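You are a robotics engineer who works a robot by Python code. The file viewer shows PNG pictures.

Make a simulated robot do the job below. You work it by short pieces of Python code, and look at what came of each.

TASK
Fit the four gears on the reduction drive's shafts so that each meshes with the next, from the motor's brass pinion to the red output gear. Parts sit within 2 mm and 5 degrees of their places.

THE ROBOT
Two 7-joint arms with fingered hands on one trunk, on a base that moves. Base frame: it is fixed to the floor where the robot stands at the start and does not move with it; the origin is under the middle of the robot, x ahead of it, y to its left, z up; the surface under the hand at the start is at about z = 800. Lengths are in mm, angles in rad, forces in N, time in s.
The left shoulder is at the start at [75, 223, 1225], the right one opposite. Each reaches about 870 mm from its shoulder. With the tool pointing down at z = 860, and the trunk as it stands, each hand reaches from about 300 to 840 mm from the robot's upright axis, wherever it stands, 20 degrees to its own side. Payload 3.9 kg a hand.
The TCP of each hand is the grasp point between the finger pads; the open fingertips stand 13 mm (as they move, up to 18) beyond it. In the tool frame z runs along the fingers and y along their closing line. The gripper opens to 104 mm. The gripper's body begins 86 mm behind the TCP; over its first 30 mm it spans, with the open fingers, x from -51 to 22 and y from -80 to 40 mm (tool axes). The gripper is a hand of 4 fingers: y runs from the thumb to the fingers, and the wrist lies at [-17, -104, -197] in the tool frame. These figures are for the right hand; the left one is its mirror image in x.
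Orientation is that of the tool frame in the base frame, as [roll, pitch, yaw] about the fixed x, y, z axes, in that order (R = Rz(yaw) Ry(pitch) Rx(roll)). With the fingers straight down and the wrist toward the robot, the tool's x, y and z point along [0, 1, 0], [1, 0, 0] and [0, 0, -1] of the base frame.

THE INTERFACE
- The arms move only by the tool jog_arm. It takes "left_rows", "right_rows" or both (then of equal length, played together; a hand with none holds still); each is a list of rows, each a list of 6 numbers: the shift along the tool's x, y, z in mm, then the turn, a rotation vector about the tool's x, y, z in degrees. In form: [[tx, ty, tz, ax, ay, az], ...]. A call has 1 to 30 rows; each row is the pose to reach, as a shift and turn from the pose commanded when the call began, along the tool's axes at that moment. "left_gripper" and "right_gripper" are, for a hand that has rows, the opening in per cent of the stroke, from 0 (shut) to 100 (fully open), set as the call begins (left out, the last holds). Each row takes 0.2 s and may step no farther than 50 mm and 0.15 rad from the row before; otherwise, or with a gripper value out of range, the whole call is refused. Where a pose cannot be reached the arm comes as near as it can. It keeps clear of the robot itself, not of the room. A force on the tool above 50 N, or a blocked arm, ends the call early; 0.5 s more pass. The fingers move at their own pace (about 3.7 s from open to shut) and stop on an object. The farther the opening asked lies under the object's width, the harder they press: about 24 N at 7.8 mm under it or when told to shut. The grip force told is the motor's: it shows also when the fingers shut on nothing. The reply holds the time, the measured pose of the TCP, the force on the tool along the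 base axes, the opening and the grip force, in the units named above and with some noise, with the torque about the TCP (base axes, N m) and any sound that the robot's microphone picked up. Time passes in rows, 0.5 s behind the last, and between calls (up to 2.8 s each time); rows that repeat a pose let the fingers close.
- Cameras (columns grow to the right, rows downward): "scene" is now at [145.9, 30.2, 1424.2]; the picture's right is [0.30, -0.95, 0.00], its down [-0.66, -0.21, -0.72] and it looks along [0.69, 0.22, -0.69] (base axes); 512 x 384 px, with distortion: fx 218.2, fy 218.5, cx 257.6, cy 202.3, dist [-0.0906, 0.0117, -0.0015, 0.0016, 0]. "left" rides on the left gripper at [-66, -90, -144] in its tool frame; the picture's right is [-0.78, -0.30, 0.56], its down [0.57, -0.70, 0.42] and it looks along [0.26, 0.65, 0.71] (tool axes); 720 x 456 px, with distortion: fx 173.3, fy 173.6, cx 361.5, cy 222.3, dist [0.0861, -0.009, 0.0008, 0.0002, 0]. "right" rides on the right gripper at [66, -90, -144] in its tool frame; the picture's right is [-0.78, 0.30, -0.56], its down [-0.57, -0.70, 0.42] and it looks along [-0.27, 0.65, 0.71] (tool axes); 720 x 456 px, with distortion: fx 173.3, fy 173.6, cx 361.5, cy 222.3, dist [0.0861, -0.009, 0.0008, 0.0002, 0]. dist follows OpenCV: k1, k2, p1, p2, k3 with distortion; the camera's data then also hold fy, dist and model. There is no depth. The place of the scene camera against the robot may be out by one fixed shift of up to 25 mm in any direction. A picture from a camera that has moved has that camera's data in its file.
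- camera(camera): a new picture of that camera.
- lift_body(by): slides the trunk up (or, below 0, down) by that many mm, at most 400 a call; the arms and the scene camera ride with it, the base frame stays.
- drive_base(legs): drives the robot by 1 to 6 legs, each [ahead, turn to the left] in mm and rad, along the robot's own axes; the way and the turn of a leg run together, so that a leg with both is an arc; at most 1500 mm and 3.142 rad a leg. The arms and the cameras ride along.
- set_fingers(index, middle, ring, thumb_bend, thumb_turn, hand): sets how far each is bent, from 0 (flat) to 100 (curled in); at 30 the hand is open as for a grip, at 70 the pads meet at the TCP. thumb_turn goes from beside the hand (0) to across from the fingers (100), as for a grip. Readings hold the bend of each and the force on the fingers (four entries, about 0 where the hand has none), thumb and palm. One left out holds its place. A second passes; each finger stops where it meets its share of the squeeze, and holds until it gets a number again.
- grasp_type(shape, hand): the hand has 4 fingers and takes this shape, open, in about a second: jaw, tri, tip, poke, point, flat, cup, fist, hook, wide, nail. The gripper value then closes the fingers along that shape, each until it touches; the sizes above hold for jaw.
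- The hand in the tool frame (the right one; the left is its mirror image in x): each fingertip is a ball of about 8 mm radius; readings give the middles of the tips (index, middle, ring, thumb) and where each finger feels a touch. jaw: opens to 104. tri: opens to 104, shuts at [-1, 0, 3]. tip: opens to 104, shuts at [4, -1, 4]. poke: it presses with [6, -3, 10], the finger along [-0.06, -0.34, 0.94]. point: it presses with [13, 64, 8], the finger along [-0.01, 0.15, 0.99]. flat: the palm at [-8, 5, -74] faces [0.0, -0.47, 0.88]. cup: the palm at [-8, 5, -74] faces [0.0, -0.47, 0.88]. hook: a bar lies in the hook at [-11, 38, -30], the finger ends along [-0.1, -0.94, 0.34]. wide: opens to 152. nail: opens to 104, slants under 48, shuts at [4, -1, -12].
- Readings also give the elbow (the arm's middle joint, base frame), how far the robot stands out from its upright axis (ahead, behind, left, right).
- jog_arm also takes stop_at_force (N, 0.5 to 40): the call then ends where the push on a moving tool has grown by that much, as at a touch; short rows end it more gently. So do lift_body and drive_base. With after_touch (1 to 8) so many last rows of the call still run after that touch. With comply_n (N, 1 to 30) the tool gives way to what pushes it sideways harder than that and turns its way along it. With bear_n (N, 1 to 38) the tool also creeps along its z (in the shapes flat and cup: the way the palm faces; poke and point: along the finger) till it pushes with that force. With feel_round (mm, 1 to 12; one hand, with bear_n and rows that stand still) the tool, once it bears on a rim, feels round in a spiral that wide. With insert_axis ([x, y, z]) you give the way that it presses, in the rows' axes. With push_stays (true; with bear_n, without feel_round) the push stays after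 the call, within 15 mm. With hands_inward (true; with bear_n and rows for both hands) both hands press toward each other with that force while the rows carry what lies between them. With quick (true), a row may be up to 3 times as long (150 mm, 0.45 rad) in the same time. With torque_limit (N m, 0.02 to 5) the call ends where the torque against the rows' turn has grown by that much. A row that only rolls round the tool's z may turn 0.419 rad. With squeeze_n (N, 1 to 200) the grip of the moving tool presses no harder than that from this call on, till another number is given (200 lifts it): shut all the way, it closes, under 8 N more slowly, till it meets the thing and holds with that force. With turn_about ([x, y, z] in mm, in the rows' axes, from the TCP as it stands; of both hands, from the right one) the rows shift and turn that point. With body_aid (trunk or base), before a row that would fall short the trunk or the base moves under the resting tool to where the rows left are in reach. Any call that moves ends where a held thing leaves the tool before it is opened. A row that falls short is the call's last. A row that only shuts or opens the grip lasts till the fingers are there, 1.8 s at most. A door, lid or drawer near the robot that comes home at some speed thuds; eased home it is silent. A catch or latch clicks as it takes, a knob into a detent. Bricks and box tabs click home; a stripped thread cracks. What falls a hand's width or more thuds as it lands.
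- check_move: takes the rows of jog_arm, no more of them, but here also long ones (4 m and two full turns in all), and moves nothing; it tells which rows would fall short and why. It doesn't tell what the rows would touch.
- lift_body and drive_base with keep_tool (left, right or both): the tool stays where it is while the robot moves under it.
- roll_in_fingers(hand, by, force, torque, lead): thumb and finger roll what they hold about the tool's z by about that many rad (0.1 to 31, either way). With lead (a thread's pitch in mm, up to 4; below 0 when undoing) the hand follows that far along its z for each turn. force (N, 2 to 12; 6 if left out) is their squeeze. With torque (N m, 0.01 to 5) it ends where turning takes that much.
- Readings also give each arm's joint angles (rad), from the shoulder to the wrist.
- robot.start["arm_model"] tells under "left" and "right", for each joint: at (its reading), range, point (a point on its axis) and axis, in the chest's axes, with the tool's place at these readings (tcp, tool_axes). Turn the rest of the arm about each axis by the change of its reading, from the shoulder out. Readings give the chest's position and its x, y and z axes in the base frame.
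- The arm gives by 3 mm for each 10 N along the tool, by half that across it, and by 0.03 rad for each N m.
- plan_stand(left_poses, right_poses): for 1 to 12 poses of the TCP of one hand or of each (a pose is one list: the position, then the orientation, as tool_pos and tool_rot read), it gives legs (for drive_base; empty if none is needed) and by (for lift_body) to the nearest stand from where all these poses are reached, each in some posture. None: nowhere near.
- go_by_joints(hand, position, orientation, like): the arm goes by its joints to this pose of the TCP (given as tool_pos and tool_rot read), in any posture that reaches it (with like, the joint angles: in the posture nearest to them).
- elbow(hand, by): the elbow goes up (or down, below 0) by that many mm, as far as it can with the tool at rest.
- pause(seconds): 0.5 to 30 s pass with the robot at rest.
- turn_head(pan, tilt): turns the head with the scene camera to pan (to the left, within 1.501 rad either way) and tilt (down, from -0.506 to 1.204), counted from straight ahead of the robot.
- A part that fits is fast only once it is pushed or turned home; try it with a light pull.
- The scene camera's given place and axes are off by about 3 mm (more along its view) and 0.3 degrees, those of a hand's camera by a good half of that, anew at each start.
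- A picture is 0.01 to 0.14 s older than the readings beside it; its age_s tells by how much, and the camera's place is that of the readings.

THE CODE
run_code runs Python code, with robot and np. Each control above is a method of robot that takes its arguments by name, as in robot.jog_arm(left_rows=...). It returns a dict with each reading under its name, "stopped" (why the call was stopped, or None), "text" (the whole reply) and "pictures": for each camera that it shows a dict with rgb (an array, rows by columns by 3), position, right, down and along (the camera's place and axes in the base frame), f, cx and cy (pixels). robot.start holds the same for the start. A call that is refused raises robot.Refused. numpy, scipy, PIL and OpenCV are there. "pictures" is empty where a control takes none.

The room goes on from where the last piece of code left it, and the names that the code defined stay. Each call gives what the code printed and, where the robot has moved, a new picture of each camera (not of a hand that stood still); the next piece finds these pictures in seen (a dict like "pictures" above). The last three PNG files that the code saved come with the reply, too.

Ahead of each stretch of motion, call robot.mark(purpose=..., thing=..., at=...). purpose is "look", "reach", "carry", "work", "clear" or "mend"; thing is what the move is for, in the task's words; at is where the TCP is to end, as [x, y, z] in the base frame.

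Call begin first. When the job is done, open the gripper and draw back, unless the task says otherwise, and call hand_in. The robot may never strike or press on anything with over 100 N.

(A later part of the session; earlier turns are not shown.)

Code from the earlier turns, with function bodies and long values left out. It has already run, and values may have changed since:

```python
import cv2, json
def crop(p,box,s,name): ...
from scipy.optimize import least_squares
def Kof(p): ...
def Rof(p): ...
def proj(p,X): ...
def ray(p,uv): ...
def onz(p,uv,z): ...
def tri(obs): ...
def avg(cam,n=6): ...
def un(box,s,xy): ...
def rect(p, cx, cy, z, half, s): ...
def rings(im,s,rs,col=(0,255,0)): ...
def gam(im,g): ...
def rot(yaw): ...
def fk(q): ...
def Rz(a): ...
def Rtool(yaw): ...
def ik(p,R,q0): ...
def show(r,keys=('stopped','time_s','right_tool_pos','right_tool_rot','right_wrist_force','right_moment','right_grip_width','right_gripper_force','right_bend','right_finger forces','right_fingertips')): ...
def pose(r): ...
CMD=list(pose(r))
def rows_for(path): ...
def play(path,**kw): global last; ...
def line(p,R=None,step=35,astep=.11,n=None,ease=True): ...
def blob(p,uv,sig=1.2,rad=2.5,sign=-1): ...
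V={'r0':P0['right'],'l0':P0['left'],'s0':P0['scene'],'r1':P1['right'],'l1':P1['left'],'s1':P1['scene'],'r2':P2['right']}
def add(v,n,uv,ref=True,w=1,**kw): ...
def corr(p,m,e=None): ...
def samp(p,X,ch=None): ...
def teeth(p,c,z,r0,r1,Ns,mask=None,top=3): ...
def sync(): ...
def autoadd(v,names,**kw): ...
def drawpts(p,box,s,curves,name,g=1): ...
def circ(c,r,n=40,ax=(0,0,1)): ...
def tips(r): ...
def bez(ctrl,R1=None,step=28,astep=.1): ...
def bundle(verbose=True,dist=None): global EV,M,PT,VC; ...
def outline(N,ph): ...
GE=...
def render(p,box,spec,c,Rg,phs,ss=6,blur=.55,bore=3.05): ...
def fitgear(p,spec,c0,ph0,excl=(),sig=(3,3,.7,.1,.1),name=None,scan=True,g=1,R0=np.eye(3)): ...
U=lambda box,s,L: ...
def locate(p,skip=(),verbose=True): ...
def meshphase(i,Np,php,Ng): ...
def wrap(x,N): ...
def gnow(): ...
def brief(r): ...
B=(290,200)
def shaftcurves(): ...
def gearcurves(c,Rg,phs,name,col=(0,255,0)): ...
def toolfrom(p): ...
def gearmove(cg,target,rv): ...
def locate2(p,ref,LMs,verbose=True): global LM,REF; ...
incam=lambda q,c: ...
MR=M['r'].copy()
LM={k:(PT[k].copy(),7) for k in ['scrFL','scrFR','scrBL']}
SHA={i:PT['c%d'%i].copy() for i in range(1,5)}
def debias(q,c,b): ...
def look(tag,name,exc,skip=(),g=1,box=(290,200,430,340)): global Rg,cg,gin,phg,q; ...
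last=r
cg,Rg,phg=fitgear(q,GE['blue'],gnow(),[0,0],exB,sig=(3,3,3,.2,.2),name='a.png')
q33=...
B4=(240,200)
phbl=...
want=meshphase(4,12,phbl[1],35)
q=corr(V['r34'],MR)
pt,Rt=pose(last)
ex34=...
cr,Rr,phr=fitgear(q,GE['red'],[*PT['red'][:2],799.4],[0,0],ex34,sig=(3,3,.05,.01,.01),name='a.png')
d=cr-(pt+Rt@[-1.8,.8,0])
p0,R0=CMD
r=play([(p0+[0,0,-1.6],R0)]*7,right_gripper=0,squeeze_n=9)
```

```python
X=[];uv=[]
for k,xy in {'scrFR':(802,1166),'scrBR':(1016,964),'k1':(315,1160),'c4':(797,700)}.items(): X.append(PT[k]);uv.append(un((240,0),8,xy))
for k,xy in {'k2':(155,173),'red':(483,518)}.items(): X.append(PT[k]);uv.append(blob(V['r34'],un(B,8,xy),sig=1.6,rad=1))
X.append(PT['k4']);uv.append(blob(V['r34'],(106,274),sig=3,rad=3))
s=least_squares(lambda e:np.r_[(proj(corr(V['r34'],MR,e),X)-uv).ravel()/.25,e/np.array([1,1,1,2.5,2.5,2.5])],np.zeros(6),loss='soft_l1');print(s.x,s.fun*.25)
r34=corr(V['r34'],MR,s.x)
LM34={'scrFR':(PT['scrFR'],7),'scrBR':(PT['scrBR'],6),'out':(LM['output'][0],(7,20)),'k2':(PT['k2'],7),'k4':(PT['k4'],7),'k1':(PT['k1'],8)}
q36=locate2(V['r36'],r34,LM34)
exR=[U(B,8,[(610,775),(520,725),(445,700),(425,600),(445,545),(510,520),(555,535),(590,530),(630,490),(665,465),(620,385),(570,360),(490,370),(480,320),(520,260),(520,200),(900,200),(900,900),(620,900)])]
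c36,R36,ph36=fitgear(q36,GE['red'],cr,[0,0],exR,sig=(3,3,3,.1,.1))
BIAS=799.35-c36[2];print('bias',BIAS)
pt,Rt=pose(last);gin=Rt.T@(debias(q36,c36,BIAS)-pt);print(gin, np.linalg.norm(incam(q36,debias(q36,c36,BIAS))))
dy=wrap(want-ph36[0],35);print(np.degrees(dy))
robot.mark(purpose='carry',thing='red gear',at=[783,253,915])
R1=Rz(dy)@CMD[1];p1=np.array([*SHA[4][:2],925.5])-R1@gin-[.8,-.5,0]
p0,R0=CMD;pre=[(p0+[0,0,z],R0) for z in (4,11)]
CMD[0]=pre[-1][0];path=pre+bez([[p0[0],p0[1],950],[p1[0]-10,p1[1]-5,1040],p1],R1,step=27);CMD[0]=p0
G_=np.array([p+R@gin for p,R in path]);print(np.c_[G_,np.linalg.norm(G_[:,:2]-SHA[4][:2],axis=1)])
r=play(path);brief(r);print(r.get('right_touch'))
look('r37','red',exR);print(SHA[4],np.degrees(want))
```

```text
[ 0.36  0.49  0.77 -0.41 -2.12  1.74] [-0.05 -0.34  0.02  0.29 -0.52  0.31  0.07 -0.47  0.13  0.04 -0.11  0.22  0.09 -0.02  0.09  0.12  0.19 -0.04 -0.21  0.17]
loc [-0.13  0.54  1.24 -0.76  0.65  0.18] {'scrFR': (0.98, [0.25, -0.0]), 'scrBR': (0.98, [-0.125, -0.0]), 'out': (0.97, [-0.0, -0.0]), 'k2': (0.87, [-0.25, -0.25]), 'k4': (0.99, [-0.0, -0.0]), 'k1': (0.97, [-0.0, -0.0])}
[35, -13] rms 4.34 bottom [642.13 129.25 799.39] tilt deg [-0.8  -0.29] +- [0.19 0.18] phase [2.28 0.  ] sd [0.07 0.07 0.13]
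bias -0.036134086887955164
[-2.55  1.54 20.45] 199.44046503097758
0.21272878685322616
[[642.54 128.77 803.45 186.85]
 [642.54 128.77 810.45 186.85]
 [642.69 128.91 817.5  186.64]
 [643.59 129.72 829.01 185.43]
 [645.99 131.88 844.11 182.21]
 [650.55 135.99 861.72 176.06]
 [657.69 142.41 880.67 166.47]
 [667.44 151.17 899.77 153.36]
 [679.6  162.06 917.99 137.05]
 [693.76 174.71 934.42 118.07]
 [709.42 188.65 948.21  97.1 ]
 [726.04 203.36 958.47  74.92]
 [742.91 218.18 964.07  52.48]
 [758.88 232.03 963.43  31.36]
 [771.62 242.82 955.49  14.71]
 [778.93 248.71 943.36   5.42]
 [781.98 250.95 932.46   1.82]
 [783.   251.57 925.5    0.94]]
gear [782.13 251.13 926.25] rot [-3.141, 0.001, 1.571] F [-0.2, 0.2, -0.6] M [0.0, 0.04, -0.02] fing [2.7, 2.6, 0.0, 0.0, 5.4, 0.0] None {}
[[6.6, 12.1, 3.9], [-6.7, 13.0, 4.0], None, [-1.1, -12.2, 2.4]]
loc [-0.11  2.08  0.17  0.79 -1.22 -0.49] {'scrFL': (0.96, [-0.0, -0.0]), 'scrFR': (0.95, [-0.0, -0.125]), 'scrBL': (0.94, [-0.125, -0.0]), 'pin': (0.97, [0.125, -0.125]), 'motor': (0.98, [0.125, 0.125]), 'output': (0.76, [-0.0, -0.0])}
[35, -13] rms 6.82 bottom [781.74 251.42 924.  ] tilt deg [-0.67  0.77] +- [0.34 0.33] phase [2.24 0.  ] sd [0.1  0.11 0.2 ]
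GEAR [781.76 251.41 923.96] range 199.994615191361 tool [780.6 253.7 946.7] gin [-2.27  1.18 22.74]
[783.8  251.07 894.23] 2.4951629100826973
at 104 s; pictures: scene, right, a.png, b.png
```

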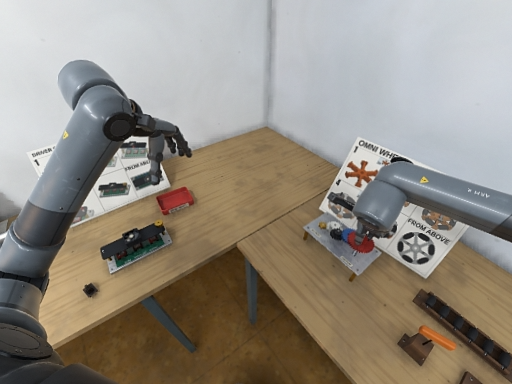

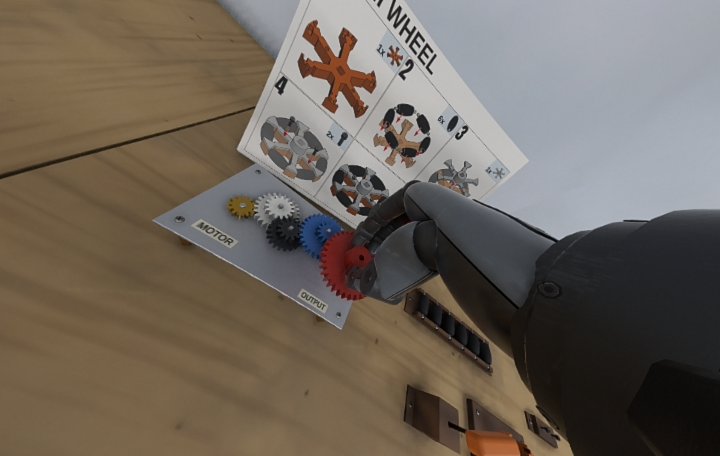

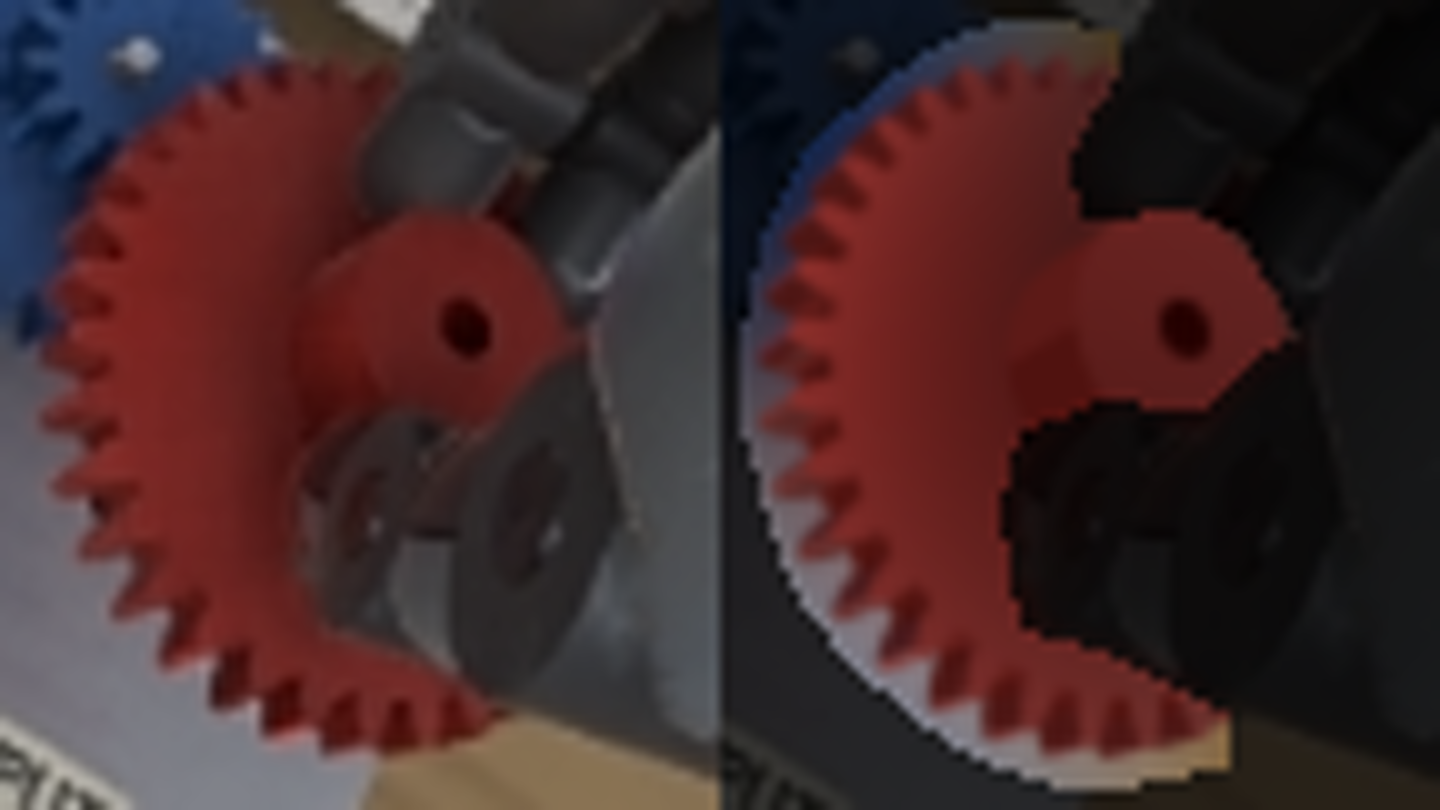

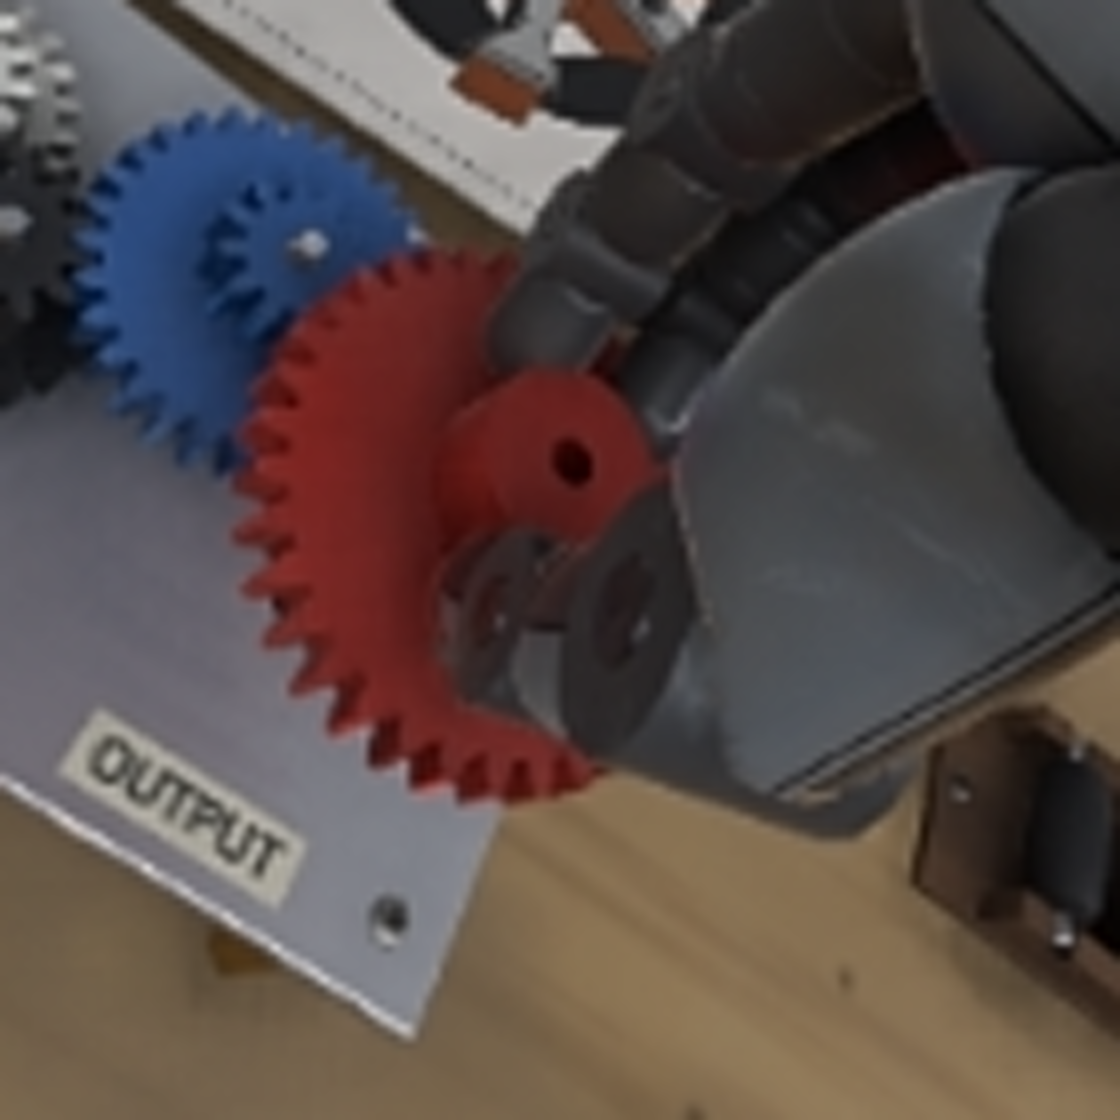

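```python
robot.mark(purpose='work',thing='red gear',at=[783,253,916])
p,R=gearmove(cg,cg+[2.2,-.5,-3.5],[0,0,0])
r=play([(p-[0,0,z],R) for z in (0,1.5,2.7,3.9,5.1,6.5,8,10,12)],stop_at_force=2.2);brief(r)
look('r38','red',exR)
```

```text
gear [785.36 251.9  909.66] rot [-3.141, 0.001, 1.57] F [-0.2, -0.5, -0.3] M [0.0, 0.02, 0.04] fing [2.7, 2.5, 0.0, 0.1, 5.8, 0.0] None {}
loc [-0.52  0.09  0.62 -0.41 -0.85 -1.4 ] {'scrFL': (0.94, [-0.0, -0.0]), 'scrFR': (0.94, [-0.0, -0.0]), 'scrBL': (0.93, [-0.125, -0.0]), 'pin': (0.98, [0.125, -0.0]), 'motor': (0.98, [-0.0, -0.0]), 'output': (0.74, [-0.0, -0.125])}
[35, -13] rms 6.50 bottom [784.8  250.21 908.93] tilt deg [-0.32  0.38] +- [0.27 0.31] phase [2.29 0.  ] sd [0.1  0.1  0.19]
GEAR [784.82 250.2  908.89] range 200.2779068924486 tool [784.2 254.2 932.4] gin [-3.98  0.64 23.51]
at 106 s; pictures: scene, right, a.png, b.png
```

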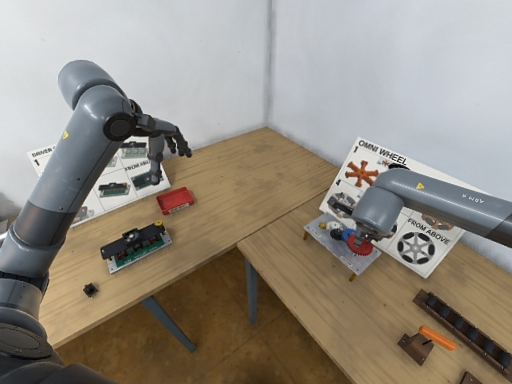

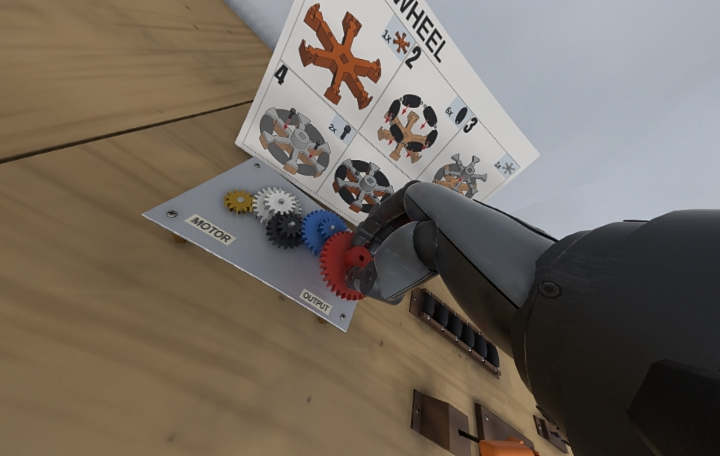

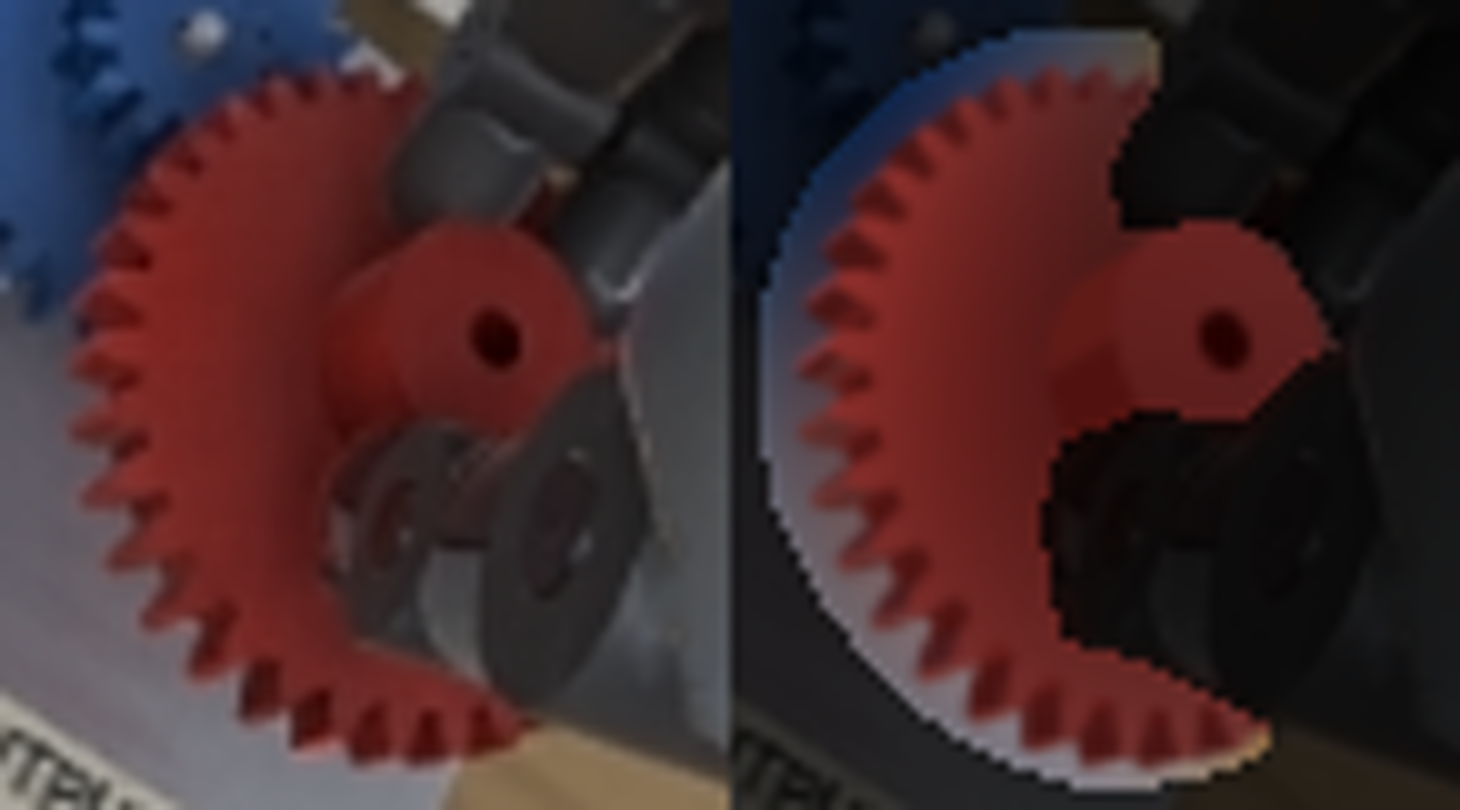

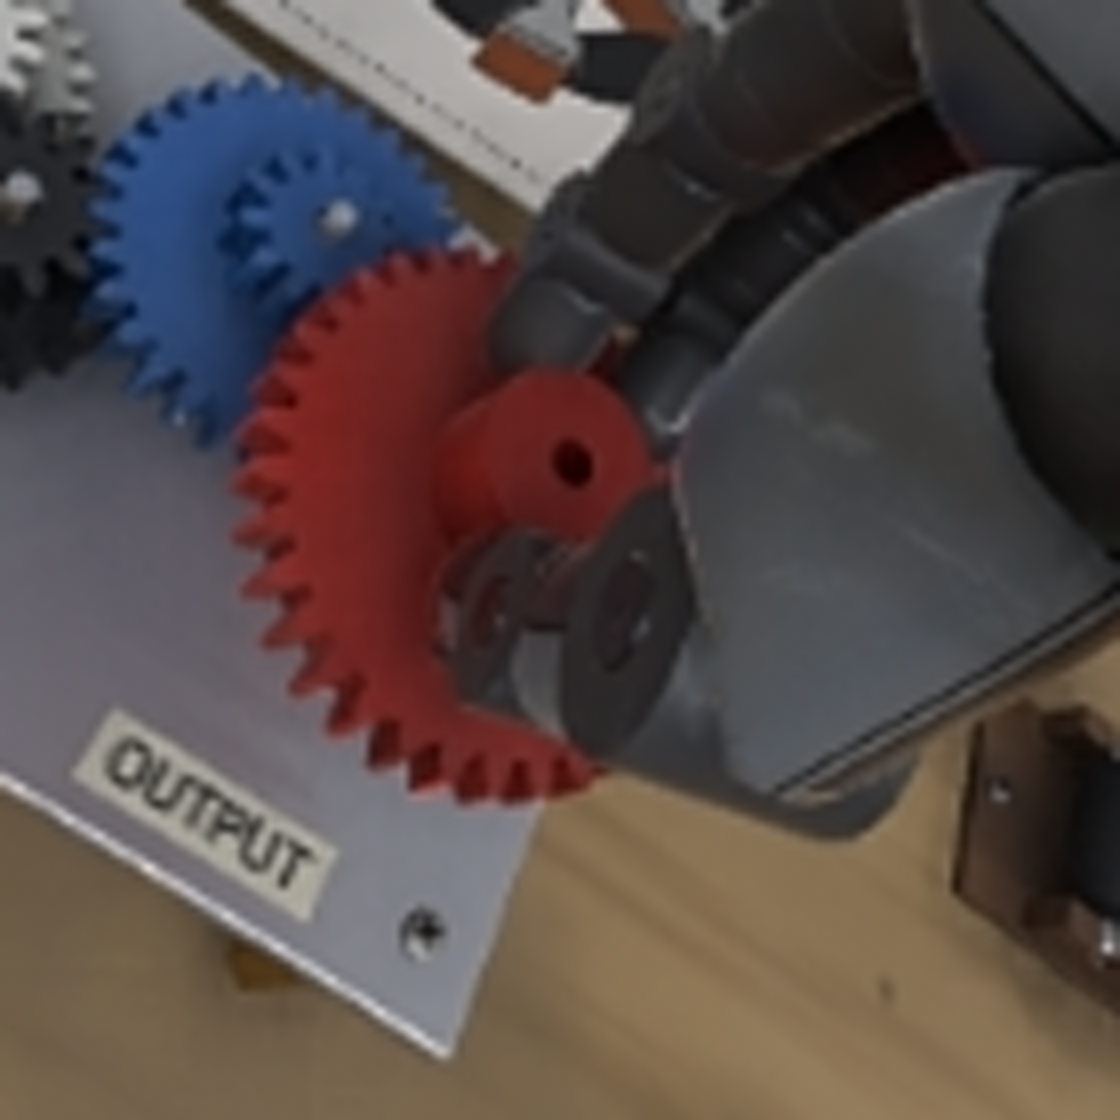

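```python
p,R=gearmove(cg,cg+[0,0,-3],[0,0,np.radians(.15)])
r=play([(p-[0,0,z],R) for z in (0,2.5,5,7.5,10,12,13.5,15)],stop_at_force=4.5);brief(r);print(r.get('right_touch'))
look('r39','red',exR)
```

```text
gear [784.37 250.33 893.89] rot [3.141, 0.0, 1.576] F [0.0, -0.7, 1.7] M [-0.02, -0.02, -0.01] fing [3.8, 4.1, 0.1, 0.0, 7.9, 0.0] stopped in row 8 (right hand): the force on the tool changed by as much as was asked; the commanded pose now lies on the row's line, as far along as the tool got {}
[[5.5, 12.4, 3.5], [-7.2, 13.3, 3.6], None, [-0.2, -11.2, 2.7]]
loc [-1.35  1.11 -0.05  0.35 -0.31  0.58] {'scrFL': (0.92, [-0.0, -0.0]), 'scrFR': (0.96, [-0.0, -0.0]), 'scrBL': (0.92, [-0.125, -0.0]), 'pin': (0.96, [0.125, -0.125]), 'motor': (0.97, [-0.0, -0.0]), 'output': (0.76, [-0.0, -0.0])}
[35, -13] rms 6.29 bottom [784.94 250.22 893.37] tilt deg [-1.2  -1.05] +- [0.27 0.28] phase [3.12 0.  ] sd [0.1 0.1 0.2]
GEAR [784.96 250.2  893.33] range 200.41495983058712 tool [783.7 254.3 917.4] gin [-4.1   1.23 24.07]
at 109 s; pictures: scene, right, a.png, b.png
```

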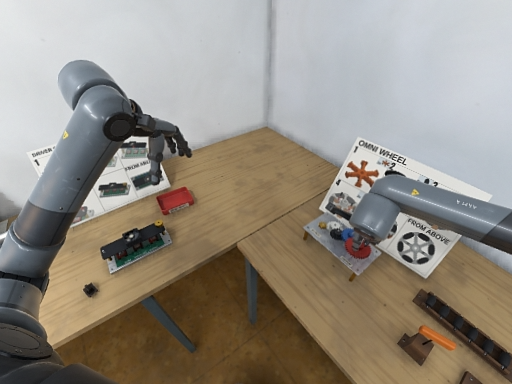

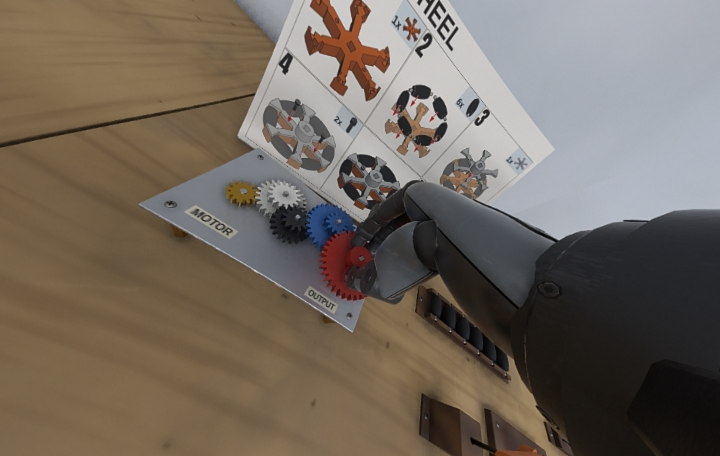

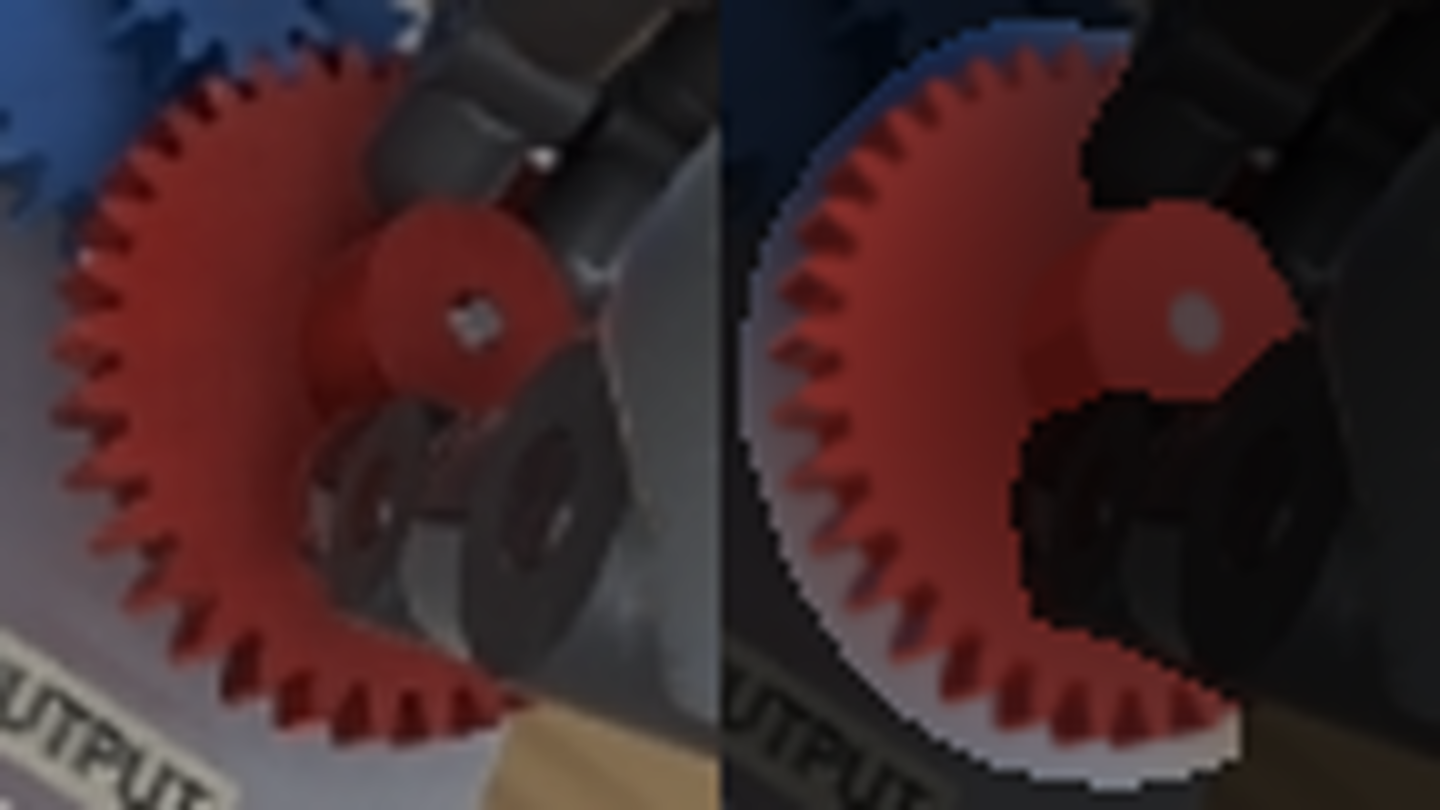

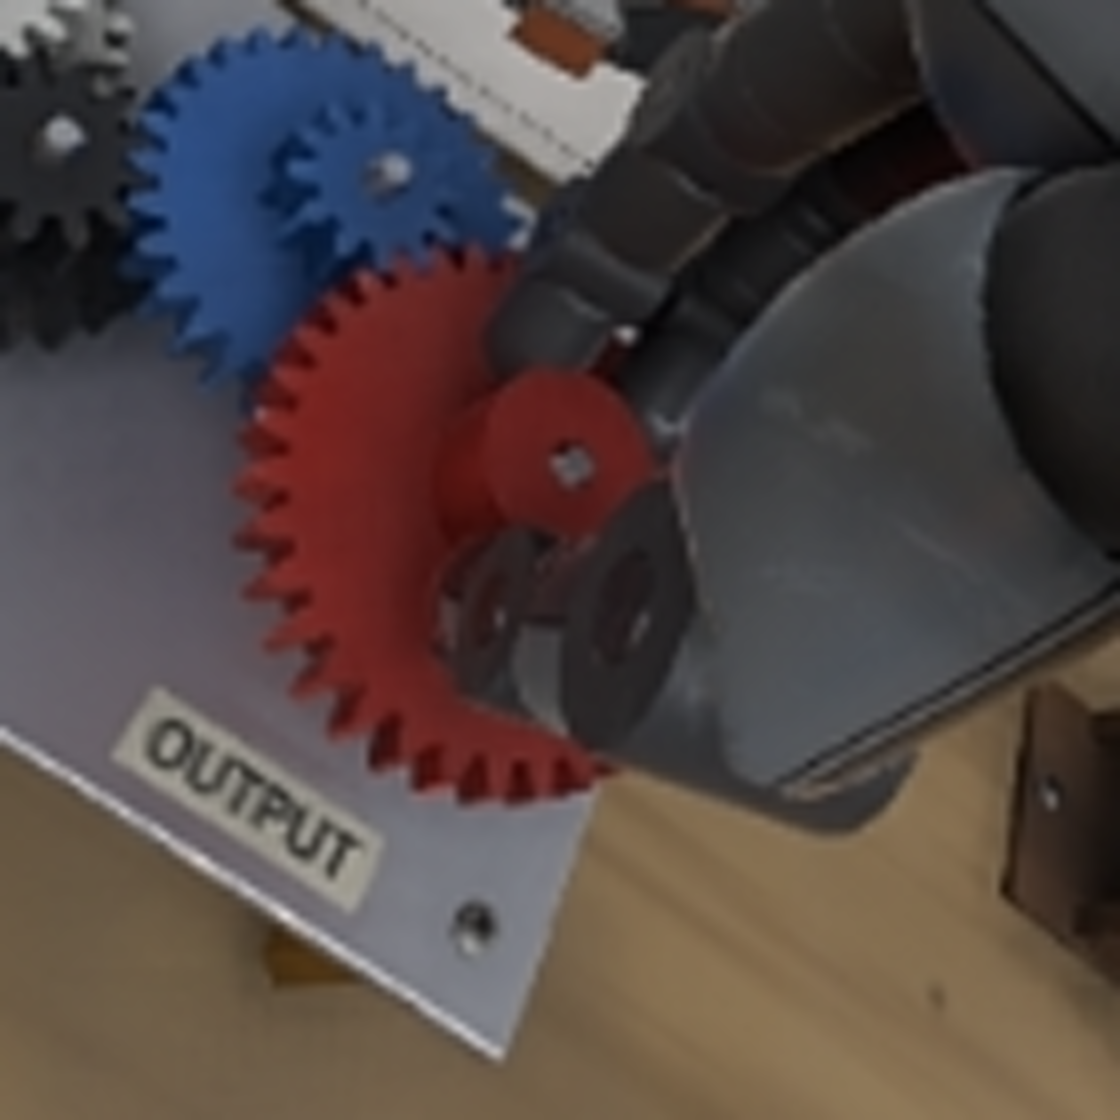

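```python
robot.mark(purpose='clear',thing='red gear',at=[665,185,975])
p0,R0=CMD
r=play([(p0,R0),(p0+[0,0,.3],R0),(p0+[0,0,.6],R0)],right_gripper=38);show(r,('right_grip_width','right_finger forces','right_wrist_force'))
if max(r['right_finger forces'])<1:
    r=play(bez([p0+[0,0,70],[750,235,985],[665,185,975]],step=28),right_gripper=65);show(r,('stopped','right_tool_pos','right_grip_width','right_finger forces','right_wrist_force'))
V['r40']=avg('right');V['l40']=avg('left');q=locate(V['r40'])
u=proj(q,[800,310,880])[0].astype(int);box=(u[0]-65,u[1]-55,u[0]+65,u[1]+60);print(box)
crop(gam(V['r40']['rgb'],.7),box,10,'a.png');crop(gam(V['l40']['rgb'],.7),(525,20,720,160),7,'b.png')
```

```text
right_grip_width 39.7
right_finger forces [0.0, 0.0, 0.0, 0.1, 0.1, 0.0]
right_wrist_force [0.1, 0.2, 0.4]
right joints allow a turn about the tool's z of [4.887, -1.047]
stopped None
right_tool_pos [667.2, 181.3, 973.0]
right_grip_width 65.4
right_finger forces [0.0, 0.1, 0.1, 0.0, 0.1, 0.0]
right_wrist_force [-1.1, -0.5, 1.0]
right joints allow a turn about the tool's z of [4.712, -1.222]
loc [ 0.56  1.4  -0.69  1.58 -1.    0.03] {'scrFL': (0.87, [-0.25, -0.125]), 'scrFR': (0.94, [-0.125, 0.125]), 'scrBL': (0.89, [-0.375, -0.0]), 'pin': (0.93, [0.375, -0.0]), 'motor': (0.9, [0.125, 0.125]), 'output': (0.6, [-0.0, 0.125])}
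(np.int64(228), np.int64(112), np.int64(358), np.int64(227))
at 113 s; pictures: scene, right, a.png, b.png
```

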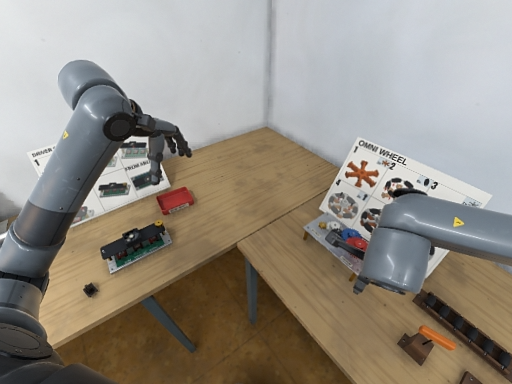

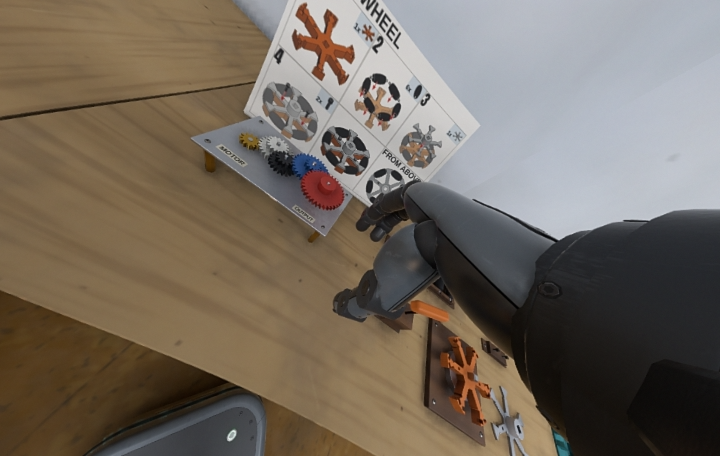

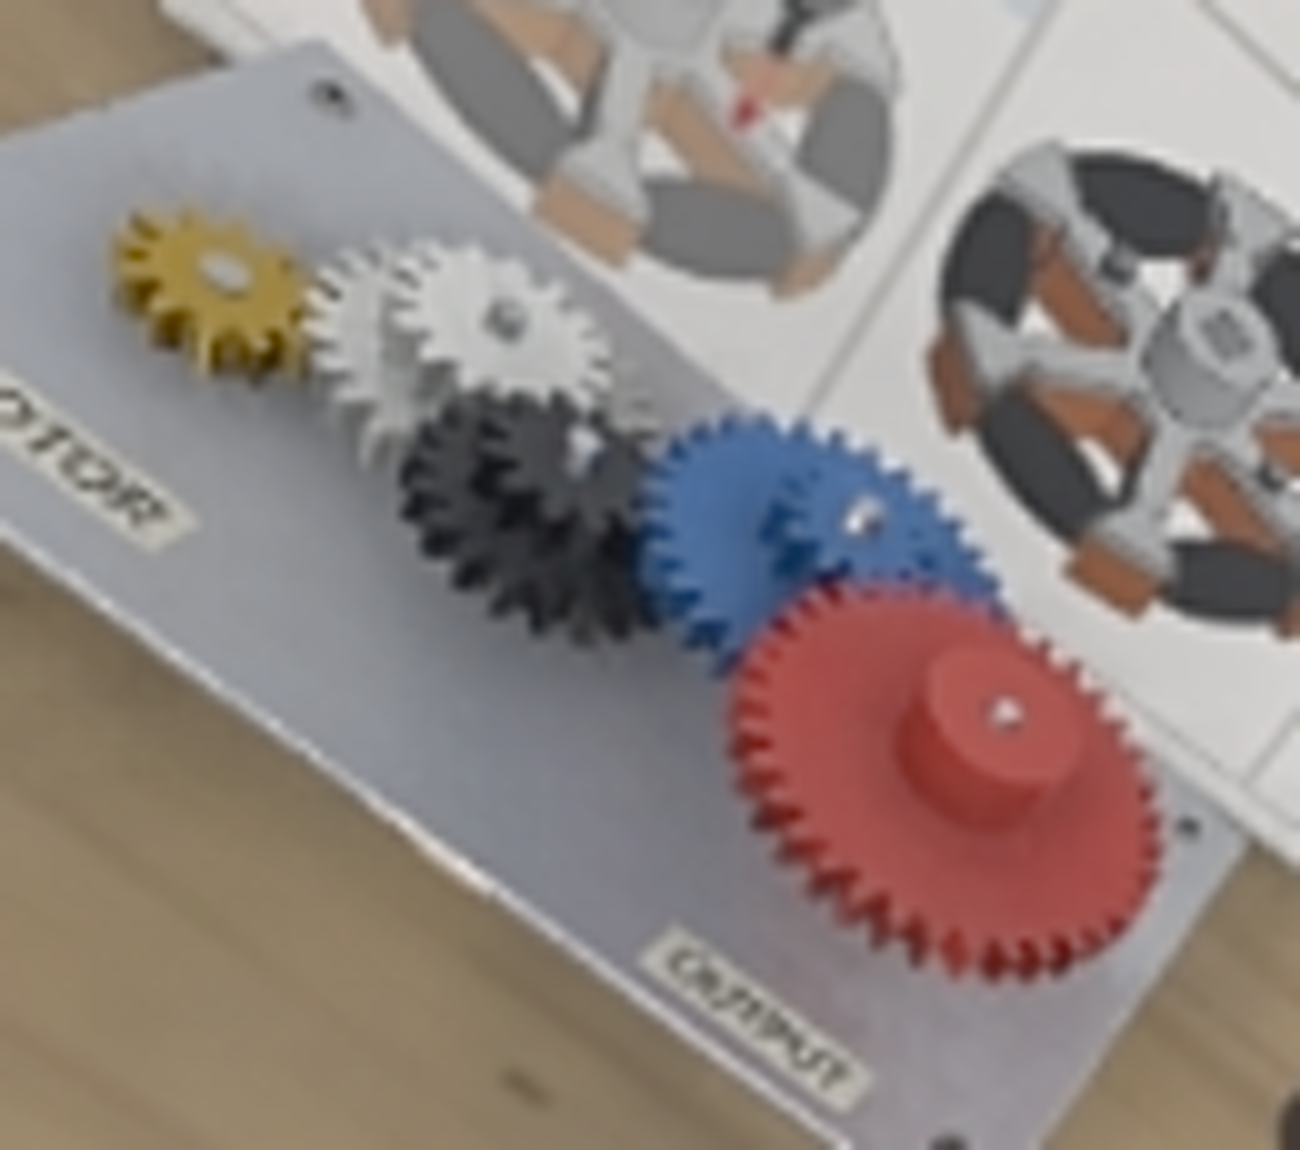

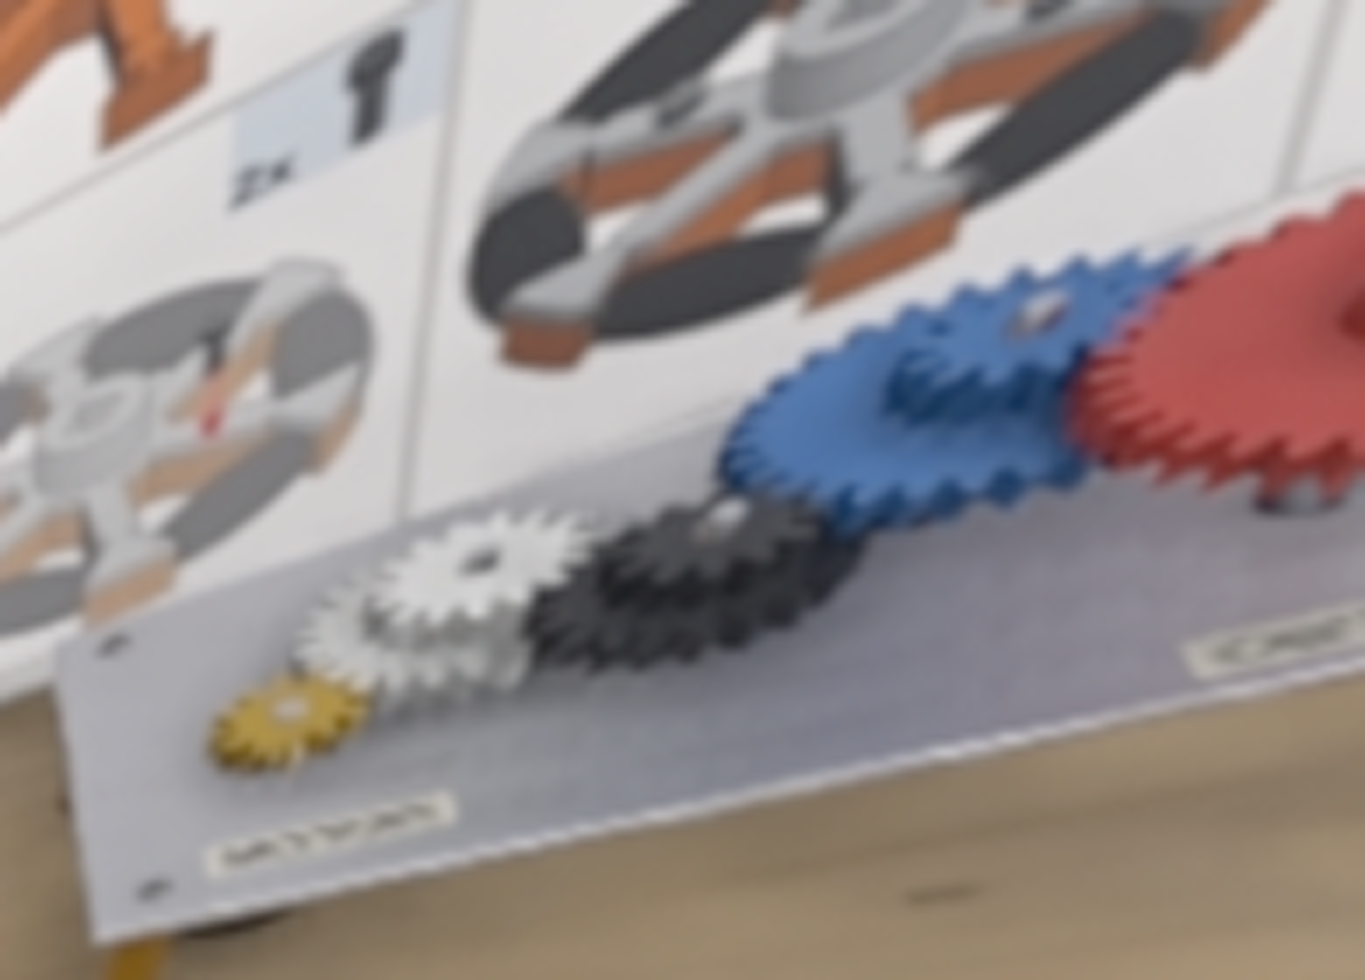

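```python
def hull(p,c,R,z0,z1): return cv2.convexHull(proj(p,np.vstack([circ(c+[0,0,z0],R),circ(c+[0,0,z1],R)])).astype(np.float32)).reshape(-1,2)
names=['pin','white','black','blue','red']
for tag,p in [('r40',q),('r33',q33)]:
    for i in range(1,5 if tag=='r40' else 4):
        exc=[hull(p,SHA[i],3.6,GE[names[i]][-1][2],23),hull(p,SHA[i-1],GE[names[i-1]][-1][0]+2,GE[names[i-1]][-1][2]-6,GE[names[i-1]][-1][2])]
        if i<4 and not(tag=='r33' and i==3): exc.append(hull(p,SHA[i+1],GE[names[i+1]][0][0]+3,0,8))
        if tag=='r33': exc.append(U(B4,8,[(800,820),(850,730),(865,600),(920,555),(1100,550),(1100,900)]))
        c,Rg_,_=fitgear(p,GE[names[i]],SHA[i]+[.3,-.1,0],[0,0],exc,sig=(.15,.15,4,.1,.1),g=.5 if i==2 else 1)
        print('  ',tag,names[i],'off seat',c-SHA[i],'tilt %.1f'%np.degrees(np.arccos(Rg_[2,2])))
```

```text
[25, 15] rms 8.72 bottom [818.71 350.76 864.94] tilt deg [-0.42 -0.08] +- [0.36 0.41] phase [0.69 0.7 ] sd [0.12 0.11 0.16]
   r40 white off seat [ 0.27 -0.06  0.95] tilt 0.4
[20, 12] rms 6.37 bottom [794.9  325.25 875.05] tilt deg [-0.16 -0.24] +- [0.43 0.65] phase [ 9.23 15.38] sd [0.13 0.1  0.26]
   r40 black off seat [ 0.45 -0.21  0.93] tilt 0.3
[30, 12] rms 7.37 bottom [813.31 287.93 884.77] tilt deg [-0.11  0.06] +- [0.33 0.31] phase [ 5.78 -0.43] sd [0.12 0.09 0.15]
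   r40 blue off seat [0.31 0.2  0.29] tilt 0.1
[35, -13] rms 7.56 bottom [784.1  251.23 894.79] tilt deg [-0.03  0.08] +- [0.24 0.23] phase [3.32 0.  ] sd [0.13 0.06 0.17]
   r40 red off seat [0.3  0.16 0.56] tilt 0.1
[25, 15] rms 8.38 bottom [818.79 350.96 865.3 ] tilt deg [-0.51 -0.86] +- [0.18 0.24] phase [0.9  0.94] sd [0.08 0.05 0.16]
   r33 white off seat [0.35 0.14 1.31] tilt 1.0
[20, 12] rms 5.75 bottom [795.   325.51 874.56] tilt deg [ 0.   -0.05] +- [0.26 0.31] phase [ 9.83 15.8 ] sd [0.11 0.07 0.33]
   r33 black off seat [0.55 0.05 0.44] tilt 0.0
[30, 12] rms 6.82 bottom [813.56 287.7  884.58] tilt deg [ 0.03 -0.11] +- [0.21 0.21] phase [ 5.56 -0.75] sd [0.09 0.06 0.17]
   r33 blue off seat [ 0.57 -0.03  0.1 ] tilt 0.1
at 113 s; pictures: none, as the robot has not moved
```

Request:
hand_in()

```text
Handed in.
```

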